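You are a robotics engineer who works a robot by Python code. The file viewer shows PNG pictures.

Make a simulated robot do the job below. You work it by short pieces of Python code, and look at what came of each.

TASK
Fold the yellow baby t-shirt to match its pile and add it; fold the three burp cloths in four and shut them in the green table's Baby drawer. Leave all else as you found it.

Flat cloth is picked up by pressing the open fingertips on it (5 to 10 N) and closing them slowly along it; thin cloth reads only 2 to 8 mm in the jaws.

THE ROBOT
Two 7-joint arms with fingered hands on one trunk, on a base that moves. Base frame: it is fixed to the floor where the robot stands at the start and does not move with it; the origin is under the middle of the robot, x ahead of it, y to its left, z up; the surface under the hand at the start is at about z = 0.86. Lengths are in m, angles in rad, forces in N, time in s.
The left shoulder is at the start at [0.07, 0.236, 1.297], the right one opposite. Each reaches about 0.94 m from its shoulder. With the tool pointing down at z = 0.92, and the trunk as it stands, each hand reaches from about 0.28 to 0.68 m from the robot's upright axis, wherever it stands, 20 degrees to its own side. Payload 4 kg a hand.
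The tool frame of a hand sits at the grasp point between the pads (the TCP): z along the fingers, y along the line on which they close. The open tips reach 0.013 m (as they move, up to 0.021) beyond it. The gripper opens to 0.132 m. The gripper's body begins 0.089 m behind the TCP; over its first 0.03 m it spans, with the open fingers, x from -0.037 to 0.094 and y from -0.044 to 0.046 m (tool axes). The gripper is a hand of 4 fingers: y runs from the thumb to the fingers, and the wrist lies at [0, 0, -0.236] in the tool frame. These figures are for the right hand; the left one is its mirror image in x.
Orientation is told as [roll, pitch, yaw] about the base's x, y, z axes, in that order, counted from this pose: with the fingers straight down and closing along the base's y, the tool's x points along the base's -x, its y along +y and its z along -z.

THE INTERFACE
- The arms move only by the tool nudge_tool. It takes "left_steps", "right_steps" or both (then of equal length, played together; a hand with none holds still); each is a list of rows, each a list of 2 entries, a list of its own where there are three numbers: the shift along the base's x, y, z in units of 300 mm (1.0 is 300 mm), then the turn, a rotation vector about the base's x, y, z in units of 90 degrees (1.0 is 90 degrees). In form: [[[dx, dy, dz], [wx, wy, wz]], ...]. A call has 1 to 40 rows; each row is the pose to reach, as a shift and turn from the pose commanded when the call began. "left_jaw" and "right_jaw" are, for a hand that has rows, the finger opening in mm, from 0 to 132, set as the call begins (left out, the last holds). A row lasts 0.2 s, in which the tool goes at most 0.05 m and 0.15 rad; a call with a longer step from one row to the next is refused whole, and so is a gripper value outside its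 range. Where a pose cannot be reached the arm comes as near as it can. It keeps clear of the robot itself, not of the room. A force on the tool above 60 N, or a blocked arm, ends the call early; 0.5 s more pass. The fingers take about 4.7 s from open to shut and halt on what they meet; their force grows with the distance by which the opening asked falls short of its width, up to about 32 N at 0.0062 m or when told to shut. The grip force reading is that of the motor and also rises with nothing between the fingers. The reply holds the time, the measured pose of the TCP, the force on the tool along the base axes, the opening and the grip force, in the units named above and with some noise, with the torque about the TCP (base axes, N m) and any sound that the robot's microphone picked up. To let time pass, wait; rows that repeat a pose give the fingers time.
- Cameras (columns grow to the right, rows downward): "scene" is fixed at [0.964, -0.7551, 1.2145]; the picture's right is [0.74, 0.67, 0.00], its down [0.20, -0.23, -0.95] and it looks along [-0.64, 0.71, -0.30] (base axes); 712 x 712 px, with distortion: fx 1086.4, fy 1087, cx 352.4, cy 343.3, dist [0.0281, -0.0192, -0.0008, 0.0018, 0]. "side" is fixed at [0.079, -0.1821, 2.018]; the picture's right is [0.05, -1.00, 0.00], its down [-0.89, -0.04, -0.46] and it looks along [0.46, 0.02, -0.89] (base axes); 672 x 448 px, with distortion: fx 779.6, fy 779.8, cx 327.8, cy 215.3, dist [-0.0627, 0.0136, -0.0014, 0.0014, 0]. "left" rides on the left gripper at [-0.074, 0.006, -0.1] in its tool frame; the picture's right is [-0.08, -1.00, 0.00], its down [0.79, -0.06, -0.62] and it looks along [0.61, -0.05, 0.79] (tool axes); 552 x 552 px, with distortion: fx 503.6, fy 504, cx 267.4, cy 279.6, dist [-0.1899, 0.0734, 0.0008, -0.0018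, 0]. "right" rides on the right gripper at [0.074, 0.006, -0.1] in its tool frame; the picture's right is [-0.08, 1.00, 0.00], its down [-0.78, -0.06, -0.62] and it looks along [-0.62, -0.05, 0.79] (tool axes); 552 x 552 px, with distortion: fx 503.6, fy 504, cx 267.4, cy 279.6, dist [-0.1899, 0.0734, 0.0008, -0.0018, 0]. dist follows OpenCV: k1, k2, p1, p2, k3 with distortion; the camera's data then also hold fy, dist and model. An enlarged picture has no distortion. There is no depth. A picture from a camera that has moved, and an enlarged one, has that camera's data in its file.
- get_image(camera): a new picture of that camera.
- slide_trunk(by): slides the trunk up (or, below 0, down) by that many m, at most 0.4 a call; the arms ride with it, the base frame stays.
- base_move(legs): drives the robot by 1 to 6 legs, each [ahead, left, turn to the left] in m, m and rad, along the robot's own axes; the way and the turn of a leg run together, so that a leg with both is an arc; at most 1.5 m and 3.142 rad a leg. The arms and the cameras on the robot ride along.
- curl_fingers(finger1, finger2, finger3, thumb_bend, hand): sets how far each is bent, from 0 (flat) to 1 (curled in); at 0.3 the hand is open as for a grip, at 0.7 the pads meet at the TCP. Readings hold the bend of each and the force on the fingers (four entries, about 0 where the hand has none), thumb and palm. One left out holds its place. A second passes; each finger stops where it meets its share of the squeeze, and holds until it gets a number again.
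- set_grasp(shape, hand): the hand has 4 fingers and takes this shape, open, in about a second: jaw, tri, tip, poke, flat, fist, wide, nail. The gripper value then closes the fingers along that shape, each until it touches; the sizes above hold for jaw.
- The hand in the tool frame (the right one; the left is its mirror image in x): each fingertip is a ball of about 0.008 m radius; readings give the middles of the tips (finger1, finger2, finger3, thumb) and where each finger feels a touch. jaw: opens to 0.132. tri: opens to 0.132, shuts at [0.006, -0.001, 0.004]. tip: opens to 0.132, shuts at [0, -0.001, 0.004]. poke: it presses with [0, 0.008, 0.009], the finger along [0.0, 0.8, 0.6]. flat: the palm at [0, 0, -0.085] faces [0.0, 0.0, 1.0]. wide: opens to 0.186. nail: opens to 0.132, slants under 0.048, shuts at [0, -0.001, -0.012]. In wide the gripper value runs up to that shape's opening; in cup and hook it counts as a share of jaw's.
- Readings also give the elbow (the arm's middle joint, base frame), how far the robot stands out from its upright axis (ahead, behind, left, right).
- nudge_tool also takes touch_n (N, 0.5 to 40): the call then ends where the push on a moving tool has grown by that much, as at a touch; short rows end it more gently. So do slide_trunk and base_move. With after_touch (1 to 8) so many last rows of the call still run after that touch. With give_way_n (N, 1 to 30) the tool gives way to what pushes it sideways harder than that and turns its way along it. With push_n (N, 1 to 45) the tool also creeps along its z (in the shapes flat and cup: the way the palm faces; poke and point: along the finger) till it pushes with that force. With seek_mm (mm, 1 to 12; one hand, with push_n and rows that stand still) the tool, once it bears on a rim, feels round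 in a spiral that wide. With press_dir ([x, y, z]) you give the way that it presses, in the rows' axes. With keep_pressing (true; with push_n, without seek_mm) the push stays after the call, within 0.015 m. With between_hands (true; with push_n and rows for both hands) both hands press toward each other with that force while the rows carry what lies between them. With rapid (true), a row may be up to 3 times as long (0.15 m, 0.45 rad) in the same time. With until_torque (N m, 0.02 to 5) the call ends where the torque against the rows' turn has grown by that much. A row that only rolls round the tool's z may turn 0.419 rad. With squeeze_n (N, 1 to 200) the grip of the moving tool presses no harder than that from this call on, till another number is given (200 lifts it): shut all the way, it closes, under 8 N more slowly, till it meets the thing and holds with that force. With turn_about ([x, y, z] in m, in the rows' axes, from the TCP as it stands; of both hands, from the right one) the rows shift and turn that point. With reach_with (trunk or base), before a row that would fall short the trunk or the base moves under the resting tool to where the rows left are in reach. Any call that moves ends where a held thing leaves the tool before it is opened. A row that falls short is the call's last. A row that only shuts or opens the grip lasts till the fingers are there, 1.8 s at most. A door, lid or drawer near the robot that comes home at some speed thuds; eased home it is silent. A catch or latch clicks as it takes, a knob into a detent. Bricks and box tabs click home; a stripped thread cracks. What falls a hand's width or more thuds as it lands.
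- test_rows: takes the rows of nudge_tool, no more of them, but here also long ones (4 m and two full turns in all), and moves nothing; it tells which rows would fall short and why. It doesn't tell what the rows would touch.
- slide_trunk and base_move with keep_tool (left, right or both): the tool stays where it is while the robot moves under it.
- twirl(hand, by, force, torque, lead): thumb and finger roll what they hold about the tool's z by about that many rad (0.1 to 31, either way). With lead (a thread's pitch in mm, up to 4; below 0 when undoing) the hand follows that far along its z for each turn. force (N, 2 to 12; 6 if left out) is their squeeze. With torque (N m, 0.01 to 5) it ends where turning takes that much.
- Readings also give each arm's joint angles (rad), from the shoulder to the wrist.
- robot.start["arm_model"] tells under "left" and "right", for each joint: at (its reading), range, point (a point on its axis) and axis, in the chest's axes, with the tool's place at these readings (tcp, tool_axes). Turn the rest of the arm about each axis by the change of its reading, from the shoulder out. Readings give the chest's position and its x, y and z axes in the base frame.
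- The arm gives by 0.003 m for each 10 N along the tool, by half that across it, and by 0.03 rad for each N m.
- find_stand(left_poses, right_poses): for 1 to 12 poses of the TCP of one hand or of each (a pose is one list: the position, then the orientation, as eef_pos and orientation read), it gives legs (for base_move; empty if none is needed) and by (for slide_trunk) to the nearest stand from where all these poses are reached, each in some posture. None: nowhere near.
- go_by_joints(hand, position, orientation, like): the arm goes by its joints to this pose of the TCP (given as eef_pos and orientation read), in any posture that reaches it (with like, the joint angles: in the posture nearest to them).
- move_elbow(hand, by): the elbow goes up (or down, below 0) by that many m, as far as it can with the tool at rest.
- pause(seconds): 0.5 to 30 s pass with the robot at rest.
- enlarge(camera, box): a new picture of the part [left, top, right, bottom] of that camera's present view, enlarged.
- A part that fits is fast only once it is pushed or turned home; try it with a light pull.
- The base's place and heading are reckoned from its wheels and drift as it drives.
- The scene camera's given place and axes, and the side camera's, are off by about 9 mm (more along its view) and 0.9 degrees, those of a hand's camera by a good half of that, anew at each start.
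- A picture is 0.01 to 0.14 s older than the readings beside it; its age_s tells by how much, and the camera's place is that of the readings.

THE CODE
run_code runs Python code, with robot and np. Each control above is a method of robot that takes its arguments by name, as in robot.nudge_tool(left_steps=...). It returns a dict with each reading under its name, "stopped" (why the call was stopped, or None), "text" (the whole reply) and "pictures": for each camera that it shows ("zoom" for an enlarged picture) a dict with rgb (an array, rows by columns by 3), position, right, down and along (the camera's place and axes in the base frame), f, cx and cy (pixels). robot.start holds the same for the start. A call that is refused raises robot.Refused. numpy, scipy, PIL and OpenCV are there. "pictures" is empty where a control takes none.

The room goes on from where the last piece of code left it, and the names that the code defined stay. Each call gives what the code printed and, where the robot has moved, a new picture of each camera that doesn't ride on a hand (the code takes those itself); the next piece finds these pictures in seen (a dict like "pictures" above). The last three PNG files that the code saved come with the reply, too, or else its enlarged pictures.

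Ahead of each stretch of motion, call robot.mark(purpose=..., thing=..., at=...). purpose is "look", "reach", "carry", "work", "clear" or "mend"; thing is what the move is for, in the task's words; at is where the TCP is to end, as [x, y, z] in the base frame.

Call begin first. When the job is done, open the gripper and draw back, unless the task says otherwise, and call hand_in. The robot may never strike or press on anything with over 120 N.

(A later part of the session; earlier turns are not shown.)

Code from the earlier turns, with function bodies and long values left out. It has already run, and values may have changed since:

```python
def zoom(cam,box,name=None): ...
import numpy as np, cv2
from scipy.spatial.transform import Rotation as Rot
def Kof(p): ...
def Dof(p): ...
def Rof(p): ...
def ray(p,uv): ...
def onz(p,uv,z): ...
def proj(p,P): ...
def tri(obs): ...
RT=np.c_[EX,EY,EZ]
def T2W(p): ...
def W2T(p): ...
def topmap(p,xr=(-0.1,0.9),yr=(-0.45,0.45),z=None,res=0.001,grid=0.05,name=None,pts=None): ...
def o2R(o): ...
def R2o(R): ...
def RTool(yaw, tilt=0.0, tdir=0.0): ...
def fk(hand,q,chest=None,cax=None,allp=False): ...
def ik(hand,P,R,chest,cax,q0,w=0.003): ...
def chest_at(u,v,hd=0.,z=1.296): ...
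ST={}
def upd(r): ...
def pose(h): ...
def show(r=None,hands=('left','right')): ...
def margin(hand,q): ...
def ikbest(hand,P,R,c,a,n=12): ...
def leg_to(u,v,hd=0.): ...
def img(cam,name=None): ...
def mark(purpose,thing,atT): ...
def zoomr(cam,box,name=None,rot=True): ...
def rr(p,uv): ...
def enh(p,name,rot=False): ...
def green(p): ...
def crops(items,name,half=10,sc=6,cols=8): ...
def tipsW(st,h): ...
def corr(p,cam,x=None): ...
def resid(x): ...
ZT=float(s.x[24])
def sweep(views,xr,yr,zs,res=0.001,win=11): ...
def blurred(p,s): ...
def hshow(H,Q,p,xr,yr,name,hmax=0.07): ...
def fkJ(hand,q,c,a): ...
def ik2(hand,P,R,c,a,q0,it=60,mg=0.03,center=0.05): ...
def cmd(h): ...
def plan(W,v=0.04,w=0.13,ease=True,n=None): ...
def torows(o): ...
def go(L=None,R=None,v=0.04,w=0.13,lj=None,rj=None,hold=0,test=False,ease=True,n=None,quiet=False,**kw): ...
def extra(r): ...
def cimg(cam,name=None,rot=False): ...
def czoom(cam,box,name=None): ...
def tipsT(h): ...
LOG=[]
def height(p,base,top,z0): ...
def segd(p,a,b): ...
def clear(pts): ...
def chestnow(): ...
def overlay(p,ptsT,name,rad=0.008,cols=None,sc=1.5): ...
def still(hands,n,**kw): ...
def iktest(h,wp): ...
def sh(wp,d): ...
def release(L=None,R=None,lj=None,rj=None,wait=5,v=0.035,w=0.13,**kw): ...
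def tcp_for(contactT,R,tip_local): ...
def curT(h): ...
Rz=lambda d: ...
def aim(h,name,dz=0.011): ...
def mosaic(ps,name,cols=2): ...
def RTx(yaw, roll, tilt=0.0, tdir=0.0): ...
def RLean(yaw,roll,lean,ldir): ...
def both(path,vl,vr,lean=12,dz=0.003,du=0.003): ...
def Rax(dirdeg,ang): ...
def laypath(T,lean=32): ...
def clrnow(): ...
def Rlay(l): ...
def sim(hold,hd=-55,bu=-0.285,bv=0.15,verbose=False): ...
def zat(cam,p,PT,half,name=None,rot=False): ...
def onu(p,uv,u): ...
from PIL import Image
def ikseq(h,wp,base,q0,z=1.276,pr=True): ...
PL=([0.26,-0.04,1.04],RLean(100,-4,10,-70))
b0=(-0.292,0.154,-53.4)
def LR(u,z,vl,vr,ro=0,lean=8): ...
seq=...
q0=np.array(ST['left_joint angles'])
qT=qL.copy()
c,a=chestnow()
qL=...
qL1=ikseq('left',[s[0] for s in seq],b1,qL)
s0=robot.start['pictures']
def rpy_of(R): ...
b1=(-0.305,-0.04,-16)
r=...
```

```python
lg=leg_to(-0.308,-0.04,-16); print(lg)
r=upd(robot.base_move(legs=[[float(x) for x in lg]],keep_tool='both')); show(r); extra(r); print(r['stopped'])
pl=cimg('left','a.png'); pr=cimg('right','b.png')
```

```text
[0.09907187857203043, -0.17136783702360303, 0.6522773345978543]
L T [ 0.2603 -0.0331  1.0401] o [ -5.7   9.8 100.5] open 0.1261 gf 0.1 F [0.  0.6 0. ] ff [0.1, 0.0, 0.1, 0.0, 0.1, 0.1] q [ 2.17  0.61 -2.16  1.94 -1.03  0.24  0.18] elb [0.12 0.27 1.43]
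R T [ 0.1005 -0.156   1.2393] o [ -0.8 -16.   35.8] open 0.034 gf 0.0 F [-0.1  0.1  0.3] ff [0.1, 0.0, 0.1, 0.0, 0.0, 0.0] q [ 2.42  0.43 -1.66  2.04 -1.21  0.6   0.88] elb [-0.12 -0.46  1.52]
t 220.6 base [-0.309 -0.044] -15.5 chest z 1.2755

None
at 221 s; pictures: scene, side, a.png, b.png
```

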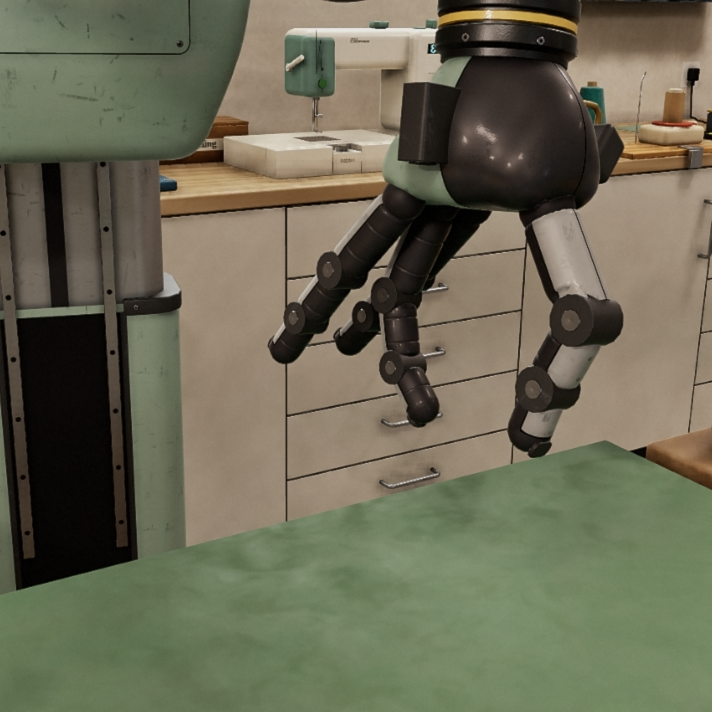

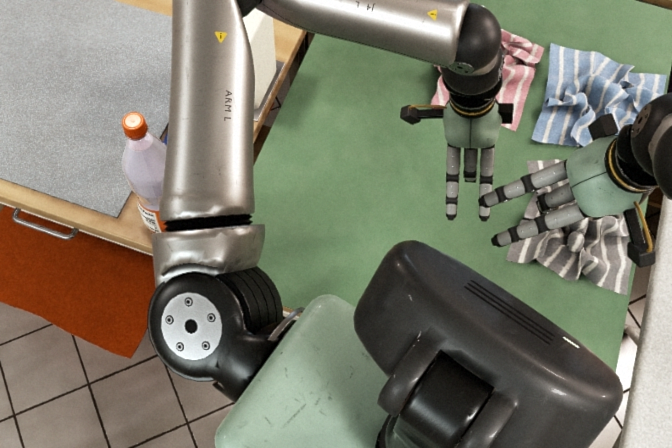

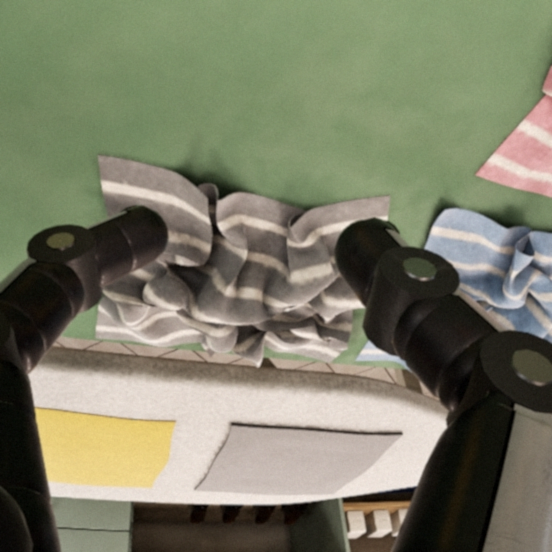

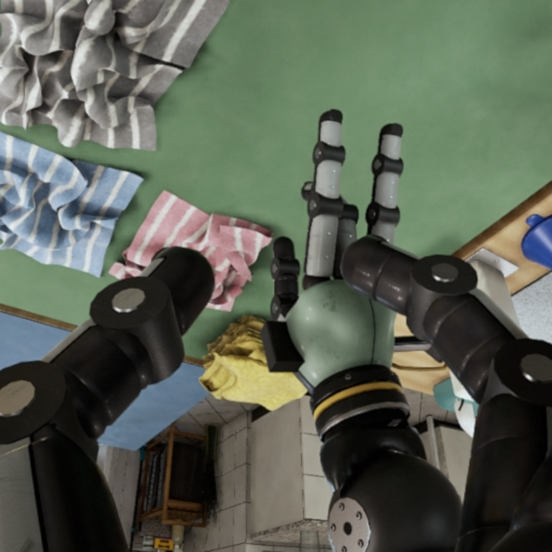

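```python
print('NL',W2T(onz(pl,(100,155),ZT+0.004)),'FL',W2T(onz(pl,(389,196),ZT+0.004)),'pinkNR',W2T(onz(pl,(477,175),ZT+0.004)))
print('R cam FL',W2T(onz(pr,(156,150),ZT+0.004)),'pinkNR',W2T(onz(pr,(164,191),ZT+0.004)),'blue NL',W2T(onz(pr,(143,177),ZT+0.004)))
b1=(-0.309,-0.044,-15.5)
def LR(u,z,vl,vr,ro=0,lean=8,tilt=0):
    return ([u,vl,z],Rax(90,-tilt)@RLean(90,ro,lean,-90)),([u,vr,z],Rax(90,-tilt)@RLean(90,ro,lean,90))
print(np.round(RT.T@LR(0,0,0,0,0,8,20)[0][1],2))
seq=[LR(0.2,0.877,-0.146,-0.316,-4),LR(0.14,1.05,-0.08,-0.31,0,8,8),LR(0.08,1.18,-0.035,-0.305,0,8,15),LR(0.22,1.03,-0.035,-0.305,0,8,15),LR(0.38,0.885,-0.035,-0.305,0,8,15),LR(0.24,0.98,-0.035,-0.305,0,8,5),LR(0.10,0.885,-0.035,-0.305)]
qL1=ikseq('left',[s[0] for s in seq],b1,ST['left_joint angles'],z=1.2); qR1=ikseq('right',[s[1] for s in seq],b1,ST['right_joint angles'],z=1.2)
for nm,yaw in (('left near',180),('left far',0)):
    print('--- second fold',nm)
    ul,ur=(0.11,0.22) if yaw==180 else (0.22,0.11)
    Lw=[([0.1,-0.03,0.95],RLean((90+yaw)/2,0,12,(90+yaw)/2+180))]+[([ul,v,z],RLean(yaw,0,12,yaw+180)) for v,z in ((-0.03,0.877),(-0.17,0.97),(-0.31,0.885))]
    Rw=[([0.2,-0.2,0.95],RLean((90+yaw)/2,0,12,(90+yaw)/2))]+[([ur,v,z],RLean(yaw,0,12,yaw)) for v,z in ((-0.03,0.877),(-0.17,0.97),(-0.31,0.885))]
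    ikseq('left',Lw,b1,qL1,z=1.2); ikseq('right',Rw,b1,qR1,z=1.2)
```

```text
NL [[ 0.19924739 -0.13659986  0.86143075]] FL [[ 0.3916543  -0.12895996  0.86143075]] pinkNR [[ 0.44620501 -0.09666069  0.86143075]]
R cam FL [[ 0.3942887  -0.12515536  0.86143075]] pinkNR [[ 0.45064863 -0.09214907  0.86143075]] blue NL [[ 0.44135257 -0.12349664  0.86143075]]
[[-0.05 -0.94  0.34]
 [-0.99 -0.   -0.14]
 [ 0.13 -0.34 -0.93]]
l [ 0.2   -0.146  0.877] err 0.0 0.0 [ 1.95  0.29 -2.13  1.82 -0.93  0.16  0.22] mg 0.43 elb [0.15 0.15 1.31] clr 0.234
l [ 0.14 -0.08  1.05] err 0.0 0.0 [ 2.35  0.52 -1.95  2.18 -1.12  0.39  0.37] mg 0.33 elb [0.08 0.25 1.41] clr 0.237
l [ 0.08  -0.035  1.18 ] err 0.0 0.0 [ 2.72  0.63 -1.8   2.3  -1.22  0.7   0.43] mg 0.21 elb [-0.01  0.31  1.47] clr 0.263
l [ 0.22  -0.035  1.03 ] err 0.0 0.0 [ 2.35  0.62 -2.12  2.13 -1.09  0.22  0.15] mg 0.38 elb [0.08 0.28 1.4 ] clr 0.217
l [ 0.38  -0.035  0.885] err 0.0 0.0 [ 1.93  0.5  -2.24  1.53 -0.89  0.12 -0.27] mg 0.33 elb [0.15 0.22 1.29] clr 0.183
l [ 0.24  -0.035  0.98 ] err 0.0 0.0 [ 2.16  0.62 -2.1   1.93 -1.1   0.3  -0.01] mg 0.36 elb [0.11 0.27 1.35] clr 0.191
l [ 0.1   -0.035  0.885] err 0.0 0.0 [ 1.98  0.63 -2.08  2.3  -1.03  0.04  0.31] mg 0.22 elb [0.14 0.27 1.3 ] clr 0.161
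r [ 0.2   -0.316  0.877] err 0.0 0.0 [ 1.96  0.46 -2.23  1.68 -0.9   0.33 -0.61] mg 0.34 elb [-0.05 -0.49  1.31] clr 0.682
r [ 0.14 -0.31  1.05] err 0.0 0.0 [ 2.33  0.63 -2.1   1.97 -1.09  0.49 -0.49] mg 0.38 elb [-0.14 -0.52  1.39] clr 0.709
r [ 0.08  -0.305  1.18 ] err 0.0 0.0 [ 2.68  0.74 -2.02  2.1  -1.17  0.69 -0.43] mg 0.29 elb [-0.24 -0.53  1.44] clr 0.727
r [ 0.22  -0.305  1.03 ] err 0.0 0.0 [ 2.26  0.51 -2.17  1.8  -0.93  0.39 -0.53] mg 0.39 elb [-0.1  -0.5   1.39] clr 0.7
r [ 0.38  -0.305  0.885] err 0.0 0.0 [ 1.79  0.13 -2.24  0.96 -0.81  0.48 -0.82] mg 0.33 elb [ 0.02 -0.4   1.26] clr 0.644
r [ 0.24  -0.305  0.98 ] err 0.0 0.0 [ 2.07  0.39 -2.13  1.52 -1.06  0.51 -0.67] mg 0.41 elb [-0.05 -0.47  1.35] clr 0.682
r [ 0.1   -0.305  0.885] err 0.0 0.0 [ 1.99  0.62 -2.15  2.01 -1.01  0.24 -0.49] mg 0.41 elb [-0.09 -0.54  1.31] clr 0.671
--- second fold left near
l [ 0.1  -0.03  0.95] err 0.0 0.0 [ 2.12  0.65 -1.96  2.44 -1.14  0.05  1.25] mg 0.07 elb [0.12 0.28 1.34] clr 0.181
l [ 0.11  -0.03   0.877] err 0.0 0.0 [ 2.01  0.4  -2.12  2.34 -1.14 -0.12  2.11] mg 0.18 elb [0.14 0.19 1.33] clr 0.217
l [ 0.11 -0.17  0.97] err 0.0 0.0 [ 2.19  0.07 -1.95  2.01 -1.14  0.26  2.16] mg 0.33 elb [0.1  0.09 1.39] clr 0.287
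l [ 0.11  -0.31   0.885] err 0.0 0.0 [ 1.9  -0.32 -1.98  1.43 -1.2   0.2   2.02] mg 0.08 elb [ 0.08 -0.05  1.29] clr 0.301
r [ 0.2  -0.2   0.95] err 0.0 0.0 [ 2.04  0.12 -2.17  1.46 -1.02  0.73 -1.27] mg 0.4 elb [-0.01 -0.39  1.34] clr 0.573
r [ 0.22  -0.03   0.877] err 0.0142 0.05 [ 1.69 -0.37 -1.91  0.84 -1.44  0.5  -2.21] mg 0.03 elb [ 0.03 -0.22  1.23] clr 0.376
r [ 0.22 -0.17  0.97] err 0.0 0.0 [ 2.07 -0.17 -2.27  1.17 -1.17  0.93 -2.16] mg 0.24 elb [ 0.01 -0.29  1.35] clr 0.503
r [ 0.22  -0.31   0.885] err 0.0 0.0 [ 1.89  0.1  -2.3   1.19 -1.19  0.7  -2.38] mg 0.26 elb [ 0.01 -0.39  1.29] clr 0.603
--- second fold left far
l [ 0.1  -0.03  0.95] err 0.0 0.0 [ 2.11  0.69 -2.04  2.23 -1.05  0.38 -0.54] mg 0.28 elb [0.11 0.29 1.34] clr 0.168
l [ 0.22  -0.03   0.877] err 0.0 0.0 [ 1.96  0.42 -2.24  1.66 -1.07  0.52 -1.68] mg 0.33 elb [0.15 0.2  1.31] clr 0.204
l [ 0.22 -0.17  0.97] err 0.0 0.0 [ 2.05  0.06 -2.17  1.33 -1.14  0.81 -1.62] mg 0.33 elb [0.12 0.08 1.35] clr 0.279
l [ 0.22  -0.31   0.885] err 0.0066 0.025 [ 1.9  -0.37 -2.54  0.91 -0.61  1.05 -1.25] mg 0.03 elb [ 0.08 -0.05  1.28] clr 0.301
r [ 0.2  -0.2   0.95] err 0.0 0.0 [ 1.96  0.35 -1.93  1.76 -1.08  0.24  0.4 ] mg 0.38 elb [-0.03 -0.46  1.32] clr 0.583
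r [ 0.11  -0.03   0.877] err 0.0 0.0 [ 1.88 -0.17 -1.89  1.83 -1.16 -0.    1.72] mg 0.23 elb [ 0.03 -0.29  1.3 ] clr 0.365
r [ 0.11 -0.17  0.97] err 0.0 0.0 [ 2.12  0.26 -1.9   2.12 -1.14  0.16  1.58] mg 0.33 elb [-0.04 -0.42  1.37] clr 0.521
r [ 0.11  -0.31   0.885] err 0.0 0.0 [ 2.01  0.6  -2.15  2.15 -1.03 -0.07  1.21] mg 0.36 elb [-0.08 -0.53  1.31] clr 0.644
at 221 s; pictures: none, as the robot has not moved
```

```python
mark('reach','grey burp cloth',[0.2,-0.146,0.877])
r=upd(robot.slide_trunk(by=-0.075)); show(r)
l,rr_=LR(0.2,0.905,-0.147,-0.316,-4)
go(L=[([0.225,-0.10,0.945],RLean(95,-4,9,-80)),([0.199,-0.147,0.903],l[1])],R=[([0.17,-0.28,1.02],RLean(72,-3,10,75)),([0.202,-0.316,0.903],rr_[1])],lj=33,rj=33,hold=2)
pl=aim('left','a.png'); pr=aim('right','b.png')
```

```text
L T [ 0.2596 -0.0322  0.9664] o [ -5.7   9.9 100.5] open 0.1261 gf 0.0 F [-0.   0.1  0. ] ff [0.0, 0.0, 0.0, 0.1, 0.0, 0.1] q [ 2.17  0.61 -2.16  1.94 -1.04  0.25  0.18] elb [0.11 0.27 1.35]
R T [ 0.0998 -0.1557  1.1653] o [ -0.9 -16.   35.8] open 0.034 gf 0.1 F [0.1 0.3 0.1] ff [0.0, 0.1, 0.0, 0.0, 0.0, 0.1] q [ 2.42  0.43 -1.66  2.03 -1.22  0.6   0.88] elb [-0.12 -0.46  1.45]
t 222.1 base [-0.309 -0.044] -15.5 chest z 1.1997
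L T [ 0.1995 -0.1469  0.9012] o [-4.1  7.9 90. ] open 0.0337 gf 0.0 F [0.6 0.1 0.2] ff [0.0, 0.0, 0.0, 0.1, 0.0, 0.0] q [ 2.    0.3  -2.1   1.86 -0.96  0.18  0.25] elb [0.15 0.16 1.33]
R T [ 0.2029 -0.3156  0.902 ] o [-3.9 -8.1 89.9] open 0.0333 gf 0.1 F [-0.   0.4  0. ] ff [0.0, 0.0, 0.1, 0.0, 0.0, 0.1] q [ 2.01  0.48 -2.21  1.71 -0.93  0.35 -0.59] elb [-0.05 -0.5   1.32]
t 225.2 base [-0.309 -0.044] -15.5 chest z 1.2012
at 225 s; pictures: scene, side, a.png, b.png
```

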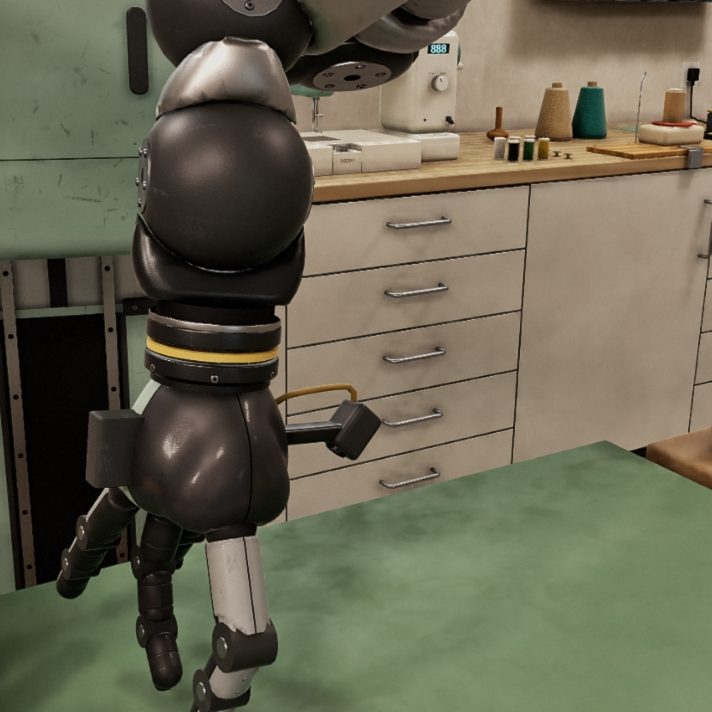

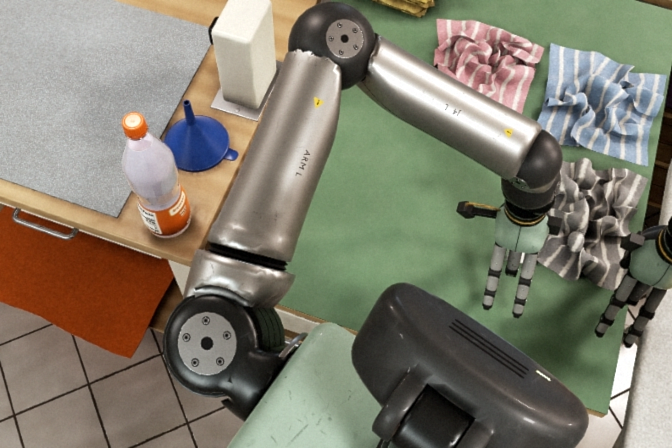

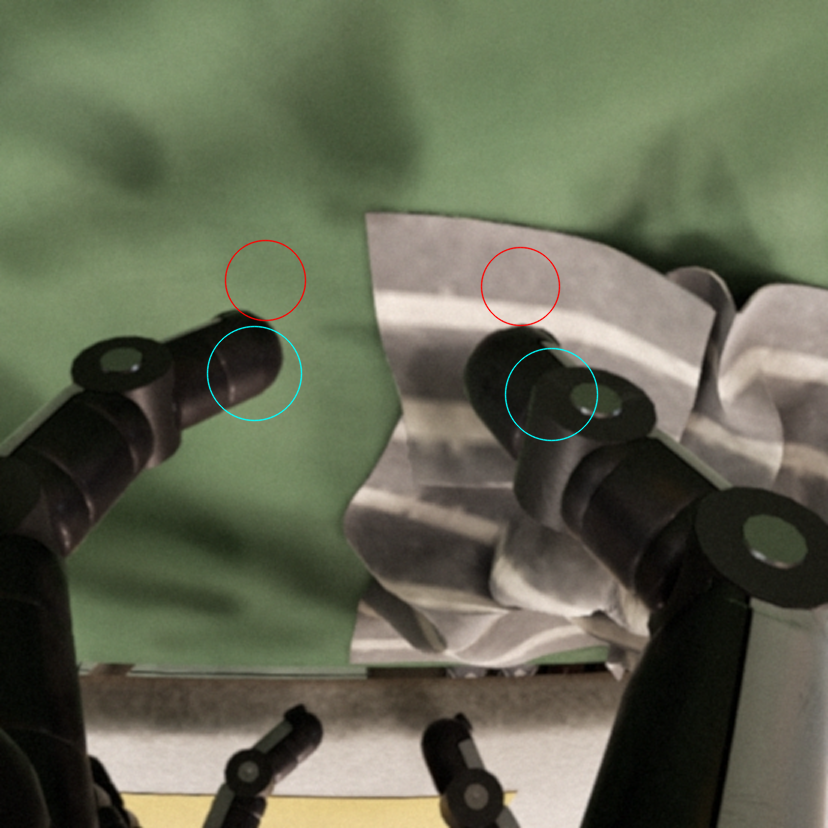

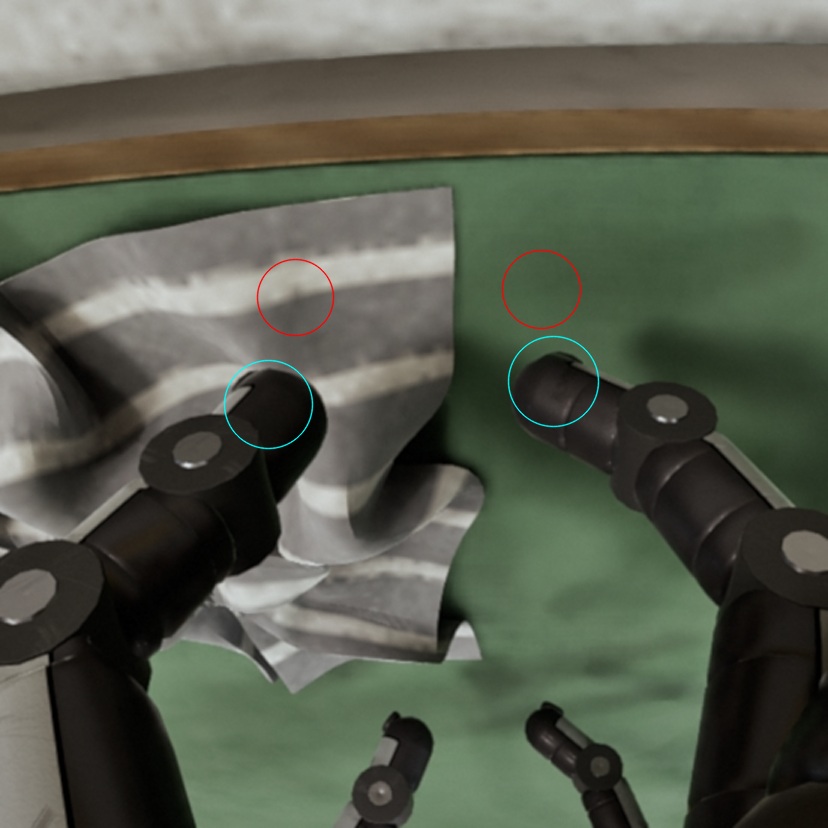

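```python
def pinch(hands,sq=10,push=6):
    still(hands,4,push_n=push)
    kw={h+'_jaw':0. for h in hands}
    still(hands,6,push_n=push,squeeze_n=sq,**kw)
go(L=[([0.197,-0.149,0.879],l[1])],R=[([0.199,-0.321,0.877],rr_[1])],v=0.012)
pinch(('left','right'))
pL=curT('left'); pR=curT('right')
mark('work','grey burp cloth',[0.08,-0.04,1.18])
go(L=[(list(pL+[0,0,0.025]),l[1])],R=[(list(pR+[0,0,0.025]),rr_[1])],v=0.015)
pl=cimg('left'); pr=cimg('right'); mosaic([pl,pr],'a.png',2)
```

```text
L T [ 0.197  -0.1487  0.8794] o [-4.1  7.9 90.1] open 0.0337 gf 0.1 F [0.4 0.5 0.1] ff [0.1, 0.0, 0.0, 0.0, 0.0, 0.1] q [ 1.96  0.29 -2.11  1.85 -0.95  0.14  0.25] elb [0.15 0.15 1.32]
R T [ 0.1994 -0.3204  0.877 ] o [-3.9 -8.1 89.9] open 0.0333 gf 0.0 F [0.2 0.1 0.1] ff [0.0, 0.0, 0.0, 0.1, 0.0, 0.1] q [ 1.94  0.5  -2.18  1.71 -0.95  0.29 -0.62] elb [-0.05 -0.51  1.3 ]
t 226.2 base [-0.309 -0.044] -15.5 chest z 1.2004
L T [ 0.1971 -0.1488  0.8767] o [-3.8  7.9 90. ] open 0.034 gf 0.0 F [0.  1.3 6.3] ff [0.0, 6.3, 0.1, 0.1, 0.0, 0.0] q [ 1.95  0.28 -2.12  1.84 -0.94  0.14  0.24] elb [0.15 0.15 1.31]
R T [ 0.1988 -0.3195  0.873 ] o [-3.7 -8.1 89.9] open 0.0337 gf 0.1 F [-1.4 -0.7  6. ] ff [0.0, 5.9, 0.1, 0.1, 0.0, 0.0] q [ 1.93  0.5  -2.18  1.7  -0.95  0.29 -0.62] elb [-0.05 -0.51  1.3 ]
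t 227.5 base [-0.309 -0.044] -15.5 chest z 1.2006
left joints allow a turn about the tool's z of: [3.316, -2.967]
right joints allow a turn about the tool's z of: [3.84, -2.443]
L T [ 0.1973 -0.1492  0.8771] o [-3.9  7.9 90. ] open 0.0 gf 10.6 F [-1.2 -0.1  5.3] ff [0.1, 0.0, 0.0, 0.0, 0.1, 0.0] q [ 1.95  0.28 -2.11  1.84 -0.94  0.14  0.24] elb [0.15 0.15 1.31]
R T [ 0.1991 -0.3195  0.8733] o [-3.6 -8.  89.8] open 0.0 gf 10.3 F [ 0.1 -0.4  6.4] ff [3.2, 0.1, 0.1, 0.0, 0.0, 0.1] q [ 1.93  0.49 -2.18  1.7  -0.95  0.29 -0.62] elb [-0.05 -0.5   1.3 ]
t 234.0 base [-0.309 -0.044] -15.5 chest z 1.2006
left joints allow a turn about the tool's z of: [3.316, -2.967]
right joints allow a turn about the tool's z of: [3.84, -2.443]
L T [ 0.1975 -0.1488  0.9003] o [-4.   7.9 90.1] open 0.0 gf 3.3 F [0.3 0.8 0.1] ff [0.1, 0.0, 0.0, 0.1, 0.0, 0.0] q [ 1.99  0.3  -2.09  1.86 -0.97  0.18  0.25] elb [0.15 0.16 1.32]
R T [ 0.1995 -0.3202  0.8958] o [-4.1 -7.8 90.4] open 0.0 gf 3.0 F [-0.   0.1  0. ] ff [0.1, 0.0, 0.0, 0.1, 0.0, 0.0] q [ 1.98  0.51 -2.16  1.72 -0.98  0.31 -0.62] elb [-0.05 -0.51  1.31]
t 235.4 base [-0.309 -0.044] -15.5 chest z 1.2004
at 236 s; pictures: scene, side, a.png
```

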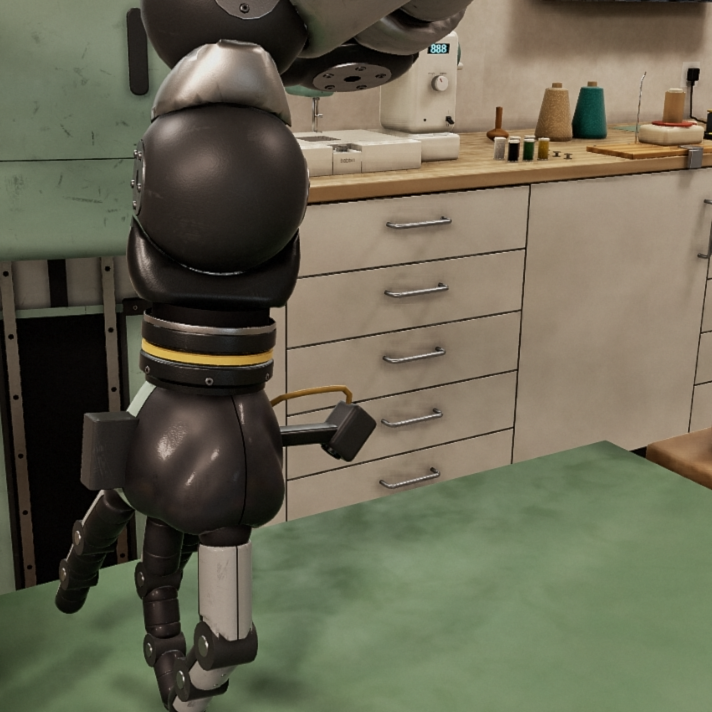

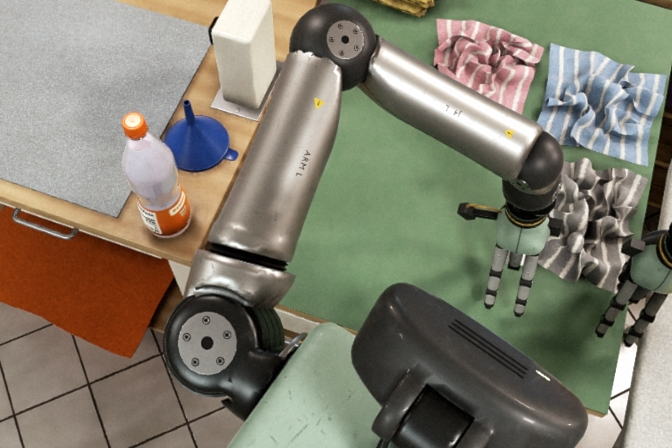

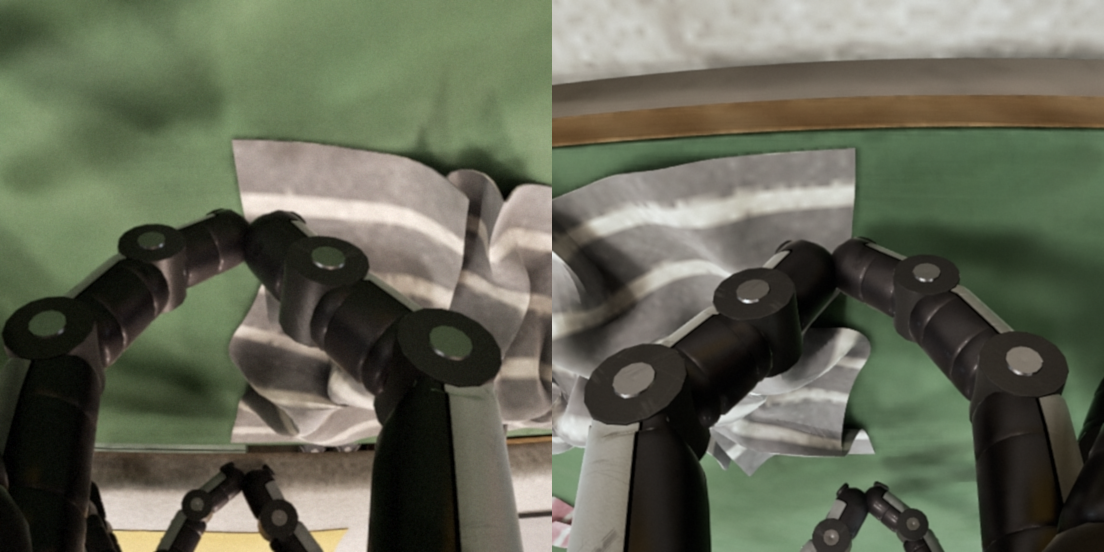

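```python
mark('mend','grey burp cloth',[0.197,-0.149,0.877])
l,rr_=LR(0.2,0.905,-0.147,-0.316,-0.3)
release(L=[([0.197,-0.149,0.879],l[1])],R=[([0.199,-0.321,0.876],rr_[1])],lj=33,rj=33,wait=2,v=0.005)
still(('left','right'),4,push_n=7)
print(np.round(tipsT('left'),4)); print(np.round(tipsT('right'),4))
pl=cimg('left'); pr=cimg('right'); mosaic([pl,pr],'a.png',2)
```

```text
L T [ 0.1972 -0.149   0.8784] o [-0.6  8.1 90. ] open 0.033 gf 0.1 F [0.5 0.4 0.4] ff [0.1, 0.1, 0.0, 0.0, 0.0, 0.0] q [ 1.94  0.3  -2.1   1.8  -0.95  0.21  0.2 ] elb [0.15 0.16 1.31]
R T [ 0.1998 -0.3205  0.8763] o [-0.5 -8.4 89.9] open 0.033 gf 0.1 F [0.1 0.1 0. ] ff [0.1, 0.1, 0.1, 0.0, 0.0, 0.1] q [ 1.93  0.47 -2.17  1.64 -0.99  0.37 -0.65] elb [-0.04 -0.5   1.3 ]
t 238.1 base [-0.309 -0.044] -15.5 chest z 1.2004
left joints allow a turn about the tool's z of: [3.316, -2.967]
right joints allow a turn about the tool's z of: [3.84, -2.443]
L T [ 0.1973 -0.1497  0.8759] o [-0.7  8.1 90. ] open 0.033 gf 0.0 F [0.2 2.  6.3] ff [0.0, 3.6, 0.1, 0.0, 0.1, 0.0] q [ 1.93  0.3  -2.1   1.79 -0.95  0.2   0.2 ] elb [0.15 0.15 1.31]
R T [ 0.1993 -0.3197  0.8722] o [-0.5 -8.3 90. ] open 0.034 gf 0.0 F [-1.2 -2.   8.1] ff [0.0, 6.2, 0.1, 0.0, 0.1, 0.1] q [ 1.92  0.46 -2.17  1.63 -0.98  0.36 -0.66] elb [-0.04 -0.5   1.29]
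t 239.2 base [-0.309 -0.044] -15.5 chest z 1.2006
left joints allow a turn about the tool's z of: [3.316, -2.967]
right joints allow a turn about the tool's z of: [3.84, -2.443]
[[ 0.095  -0.1245  0.8826]
 [ 0.1737 -0.1505  0.8707]
 [ 0.0953 -0.1714  0.8899]
 [ 0.2237 -0.1504  0.8732]]
[[ 0.0977 -0.3443  0.8795]
 [ 0.1747 -0.3182  0.8671]
 [ 0.097  -0.2991  0.8866]
 [ 0.2252 -0.3191  0.868 ]]
at 239 s; pictures: scene, side, a.png
```

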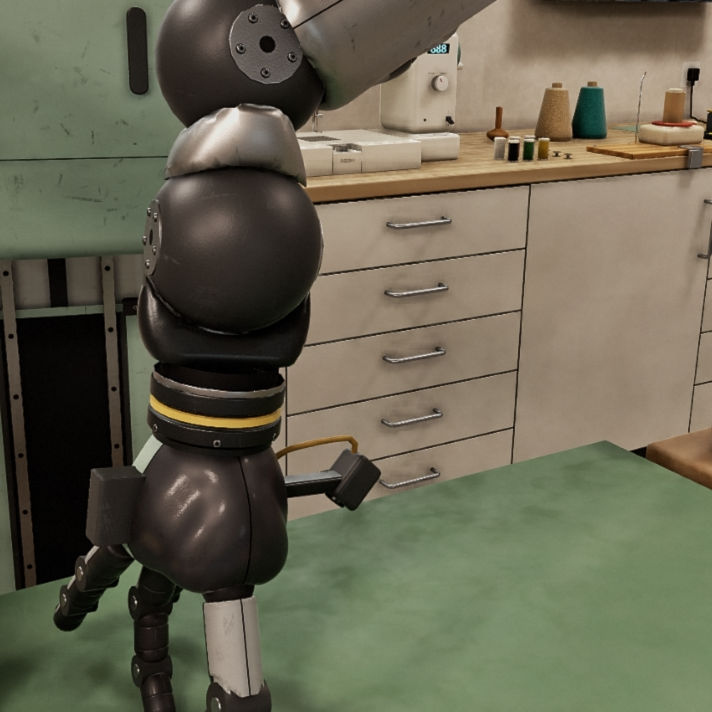

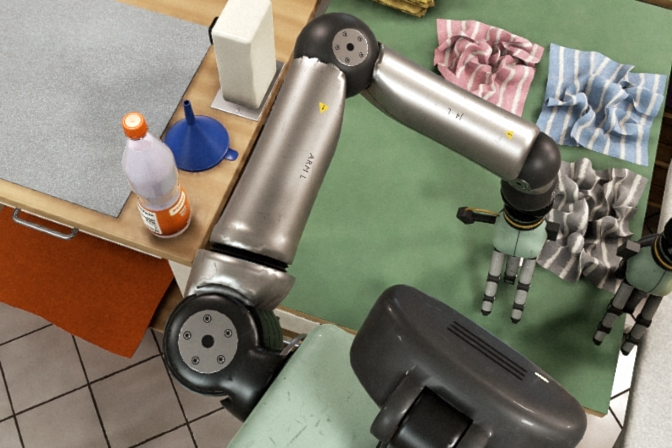

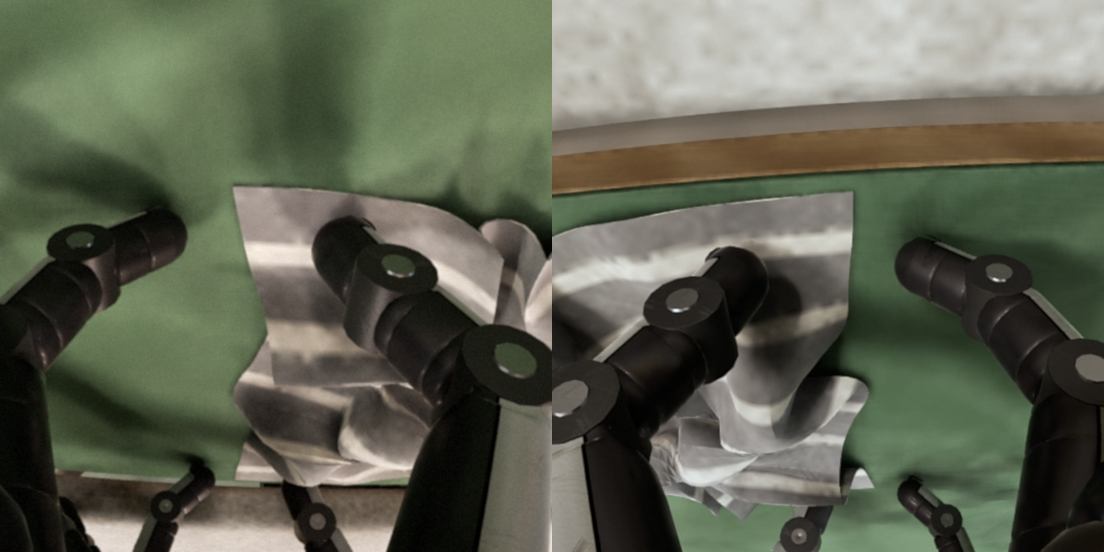

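```python
def close_roll(hands,droll=1.0,push=7,sq=10,n=6):
    a={}
    for h in hands:
        x=pose(h)[1][:,0]; w=-x*droll/90.
        a[h+'_steps']=[[[0.,0.,0.],[float(c) for c in w]]]*n; a[h+'_jaw']=0.
    r=upd(robot.nudge_tool(**a,push_n=push,squeeze_n=sq)); LOG.append(r['text']); show(r,hands); return r
close_roll(('left','right'),1.2)
pL=curT('left'); pR=curT('right')
mark('work','grey burp cloth',[0.08,-0.04,1.18])
go(L=[(list(pL+[0,0,0.022]),l[1])],R=[(list(pR+[0,0,0.022]),rr_[1])],v=0.015)
pl=cimg('left'); pr=cimg('right'); mosaic([pl,pr],'a.png',2)
```

```text
L T [ 0.197  -0.1502  0.877 ] o [ 0.5  8.3 89.7] open 0.0 gf 1.0 F [0.8 0.8 7.2] ff [0.0, 1.1, 0.0, 0.0, 0.1, 0.1] q [ 1.93  0.3  -2.1   1.78 -0.94  0.23  0.18] elb [0.15 0.15 1.31]
R T [ 0.2001 -0.3187  0.8733] o [ 0.3 -8.  90. ] open 0.0 gf 0.0 F [-0.1 -0.4 10. ] ff [0.0, 3.3, 0.0, 0.0, 0.2, 0.0] q [ 1.92  0.45 -2.18  1.61 -1.    0.38 -0.66] elb [-0.04 -0.49  1.29]
t 240.9 base [-0.309 -0.044] -15.5 chest z 1.2006
L T [ 0.1977 -0.15    0.8951] o [ 0.1  8.  90.2] open 0.0 gf 10.3 F [ 0.9  0.6 -0.3] ff [0.0, 0.1, 0.1, 0.0, 0.1, 0.1] q [ 1.96  0.3  -2.08  1.8  -0.97  0.25  0.2 ] elb [0.15 0.16 1.32]
R T [ 0.1995 -0.3193  0.8907] o [ 0.1 -8.2 90. ] open 0.0 gf 4.4 F [ 0.1  0.1 -0.3] ff [0.0, 0.0, 0.1, 0.0, 0.1, 0.1] q [ 1.95  0.46 -2.16  1.64 -1.02  0.4  -0.66] elb [-0.04 -0.5   1.3 ]
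t 242.1 base [-0.309 -0.044] -15.5 chest z 1.2003
at 242 s; pictures: scene, side, a.png
```

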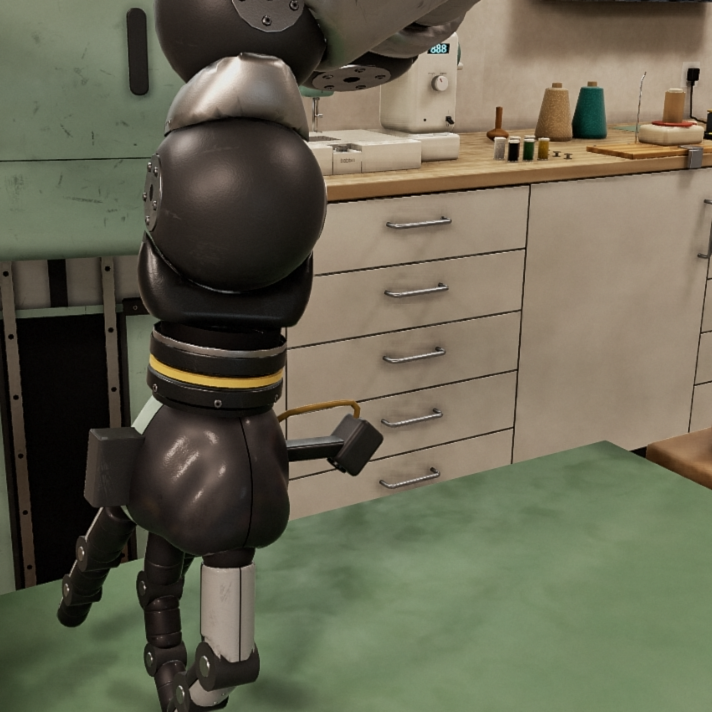

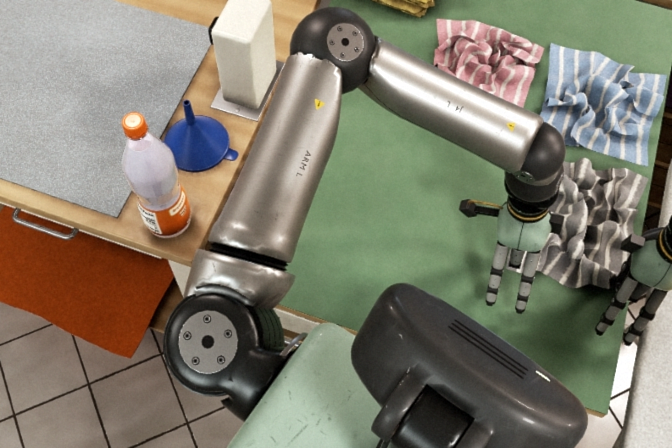

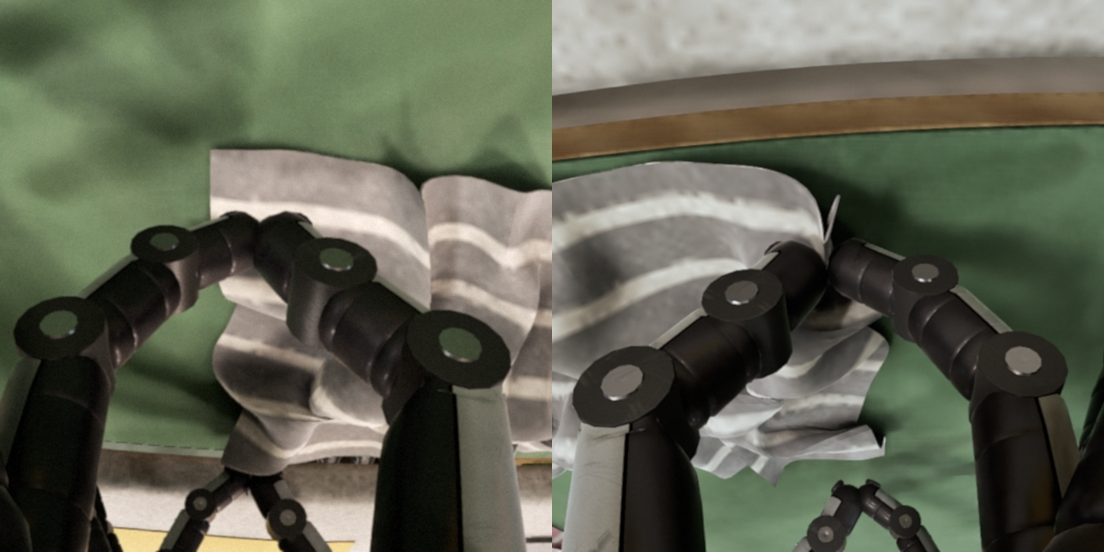

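```python
cn=W2T(onz(pl,(211,150),ZT+0.007))[0]; print(cn)
mark('mend','grey burp cloth',[0.19,-0.149,0.877])
l,_=LR(0.2,0.905,-0.147,-0.316,-1.0)
release(L=[([cn[0]+0.002,cn[1]-0.014,0.879],l[1])],lj=34,wait=3,v=0.006)
still(('left',),4,push_n=8)
print(np.round(tipsT('left'),4))
pl=cimg('left','a.png')
```

```text
[ 0.18174957 -0.13810001  0.86443075]
L T [ 0.1832 -0.1517  0.8786] o [-0.9  8.  90. ] open 0.035 gf 0.0 F [ 0.7  0.6 -0.2] ff [0.0, 0.0, 0.1, 0.0, 0.0, 0.0] q [ 1.93  0.3  -2.08  1.84 -0.96  0.18  0.24] elb [0.15 0.15 1.31]
t 244.9 base [-0.309 -0.044] -15.5 chest z 1.2003
left joints allow a turn about the tool's z of: [3.491, -2.793]
L T [ 0.184  -0.1531  0.8754] o [-0.8  8.  90.1] open 0.0353 gf 0.0 F [-0.9  2.2  9.2] ff [0.0, 6.5, 0.0, 0.0, 2.1, 0.0] q [ 1.92  0.29 -2.08  1.83 -0.96  0.18  0.23] elb [0.15 0.15 1.3 ]
t 246.0 base [-0.309 -0.044] -15.5 chest z 1.2007
left joints allow a turn about the tool's z of: [3.491, -2.967]
[[ 0.0817 -0.1293  0.8823]
 [ 0.1591 -0.1539  0.8697]
 [ 0.0805 -0.174   0.8902]
 [ 0.2096 -0.1529  0.8724]]
at 246 s; pictures: scene, side, a.png
```

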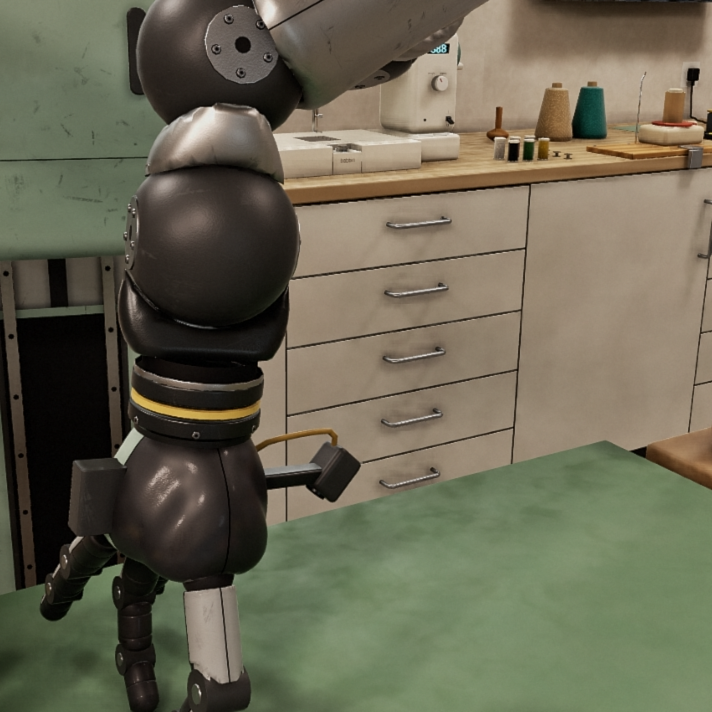

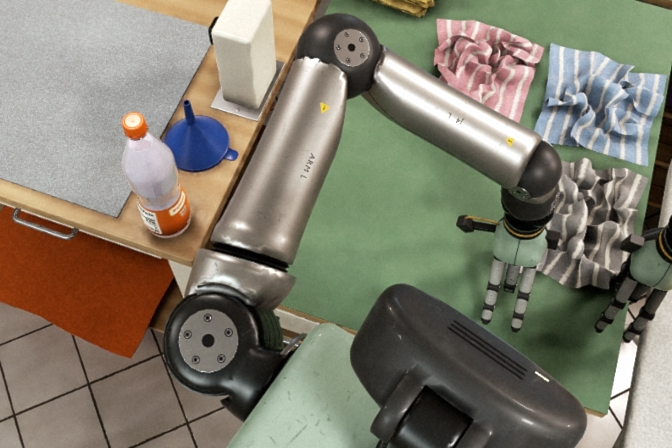

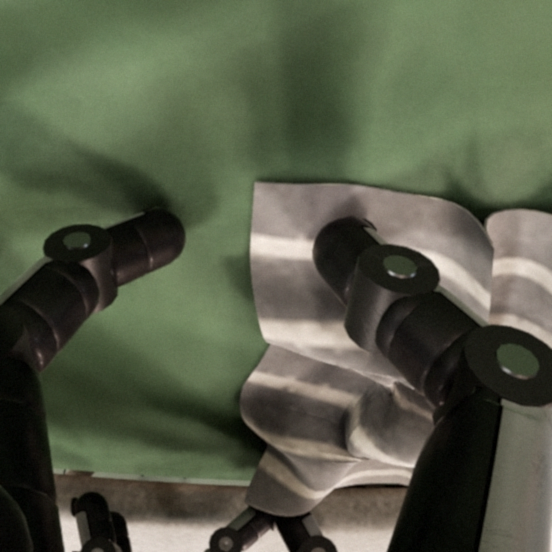

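```python
still(('left',),8,push_n=8,left_jaw=0.,squeeze_n=10)
pL=curT('left')
mark('work','grey burp cloth',[0.08,-0.04,1.18])
go(L=[(list(pL+[0,0,0.022]),l[1])],v=0.015)
pl=cimg('left'); pr=cimg('right'); mosaic([pl,pr],'a.png',2)
```

```text
L T [ 0.1839 -0.1537  0.8767] o [-1.   8.1 90. ] open 0.0 gf 9.8 F [0.3 0.8 8.1] ff [0.1, 0.0, 0.0, 0.0, 0.1, 0.0] q [ 1.93  0.29 -2.08  1.83 -0.96  0.18  0.23] elb [0.15 0.15 1.31]
t 252.6 base [-0.309 -0.044] -15.5 chest z 1.2006
left joints allow a turn about the tool's z of: [3.491, -2.967]
L T [ 0.1829 -0.1532  0.8958] o [-0.9  8.  90. ] open 0.0 gf 4.1 F [0.5 0.5 0.1] ff [0.0, 0.0, 0.0, 0.0, 0.1, 0.0] q [ 1.96  0.3  -2.05  1.85 -0.99  0.21  0.24] elb [0.15 0.16 1.32]
t 253.7 base [-0.309 -0.044] -15.5 chest z 1.2004
at 254 s; pictures: scene, side, a.png
```

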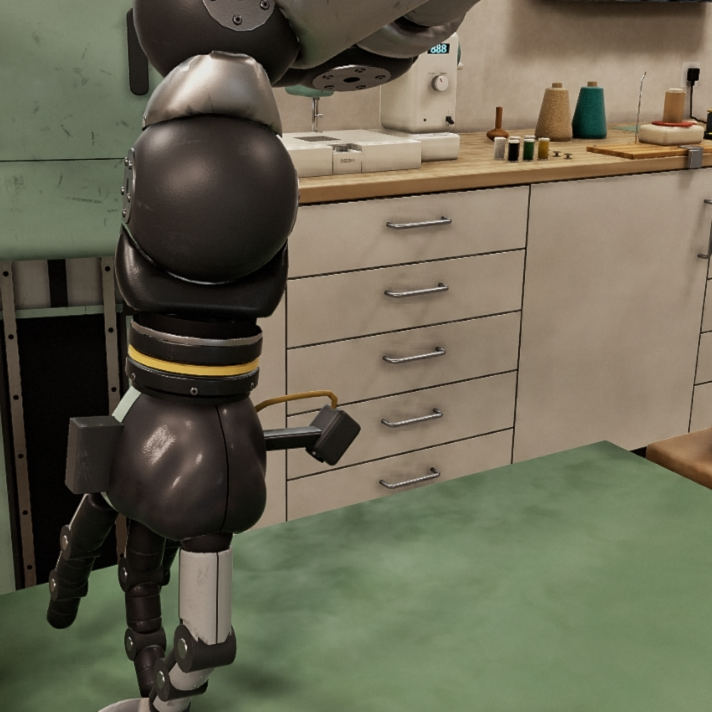

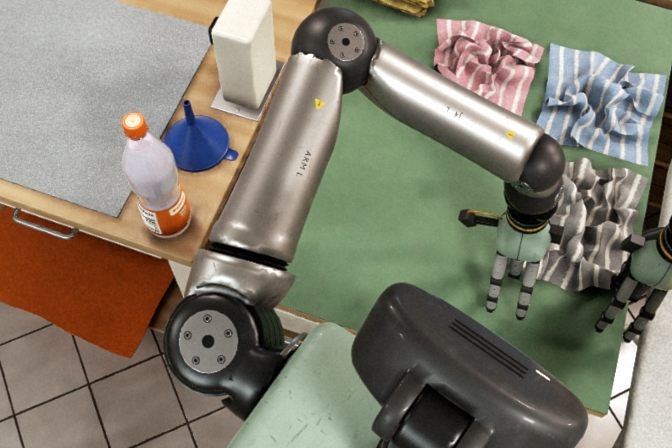

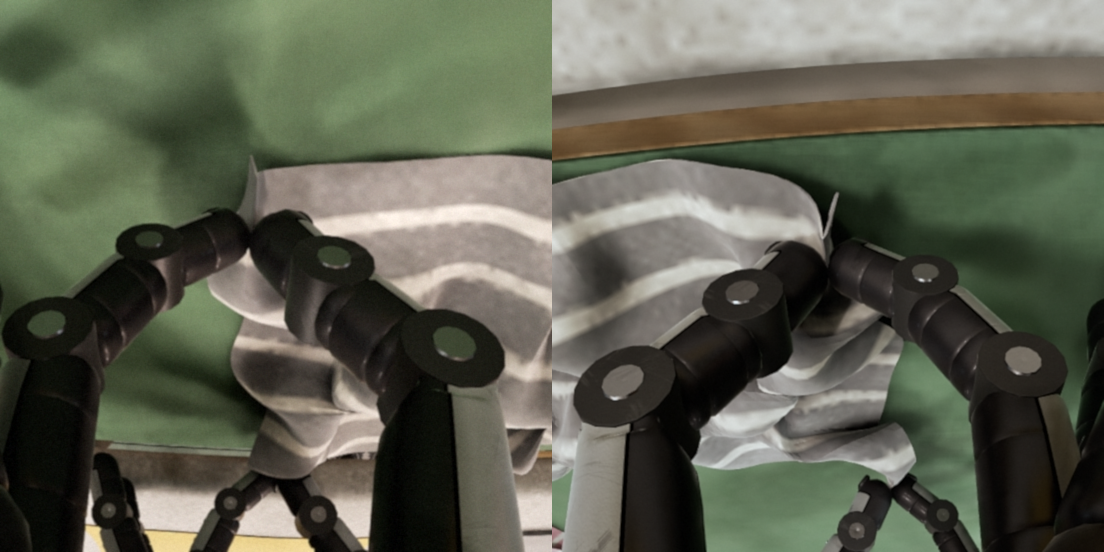

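```python
def W2(seq): return [s[0] for s in seq],[s[1] for s in seq]
Lw,Rw=W2([LR(0.17,0.99,-0.125,-0.31,0,8,4),LR(0.12,1.10,-0.10,-0.30,0,8,10),LR(0.085,1.185,-0.088,-0.298,0,8,15)])
go(L=Lw,R=Rw,v=0.035)
pl=cimg('left'); pr=cimg('right'); mosaic([pl,pr],'a.png',2)
```

```text
L T [ 0.0853 -0.0876  1.1848] o [-15.    7.5  88. ] open 0.0 gf 4.2 F [0.1 0.  0.2] ff [0.0, 0.1, 0.1, 0.1, 0.1, 0.0] q [ 2.65  0.48 -1.74  2.18 -1.24  0.68  0.48] elb [0.01 0.25 1.48]
R T [ 0.0852 -0.2978  1.1847] o [-15.2  -7.8  91.8] open 0.0 gf 4.2 F [0.3 0.2 0.1] ff [0.0, 0.0, 0.1, 0.0, 0.0, 0.1] q [ 2.62  0.75 -1.92  2.1  -1.25  0.68 -0.41] elb [-0.22 -0.53  1.43]
t 258.0 base [-0.309 -0.044] -15.5 chest z 1.2003
at 258 s; pictures: scene, side, a.png
```

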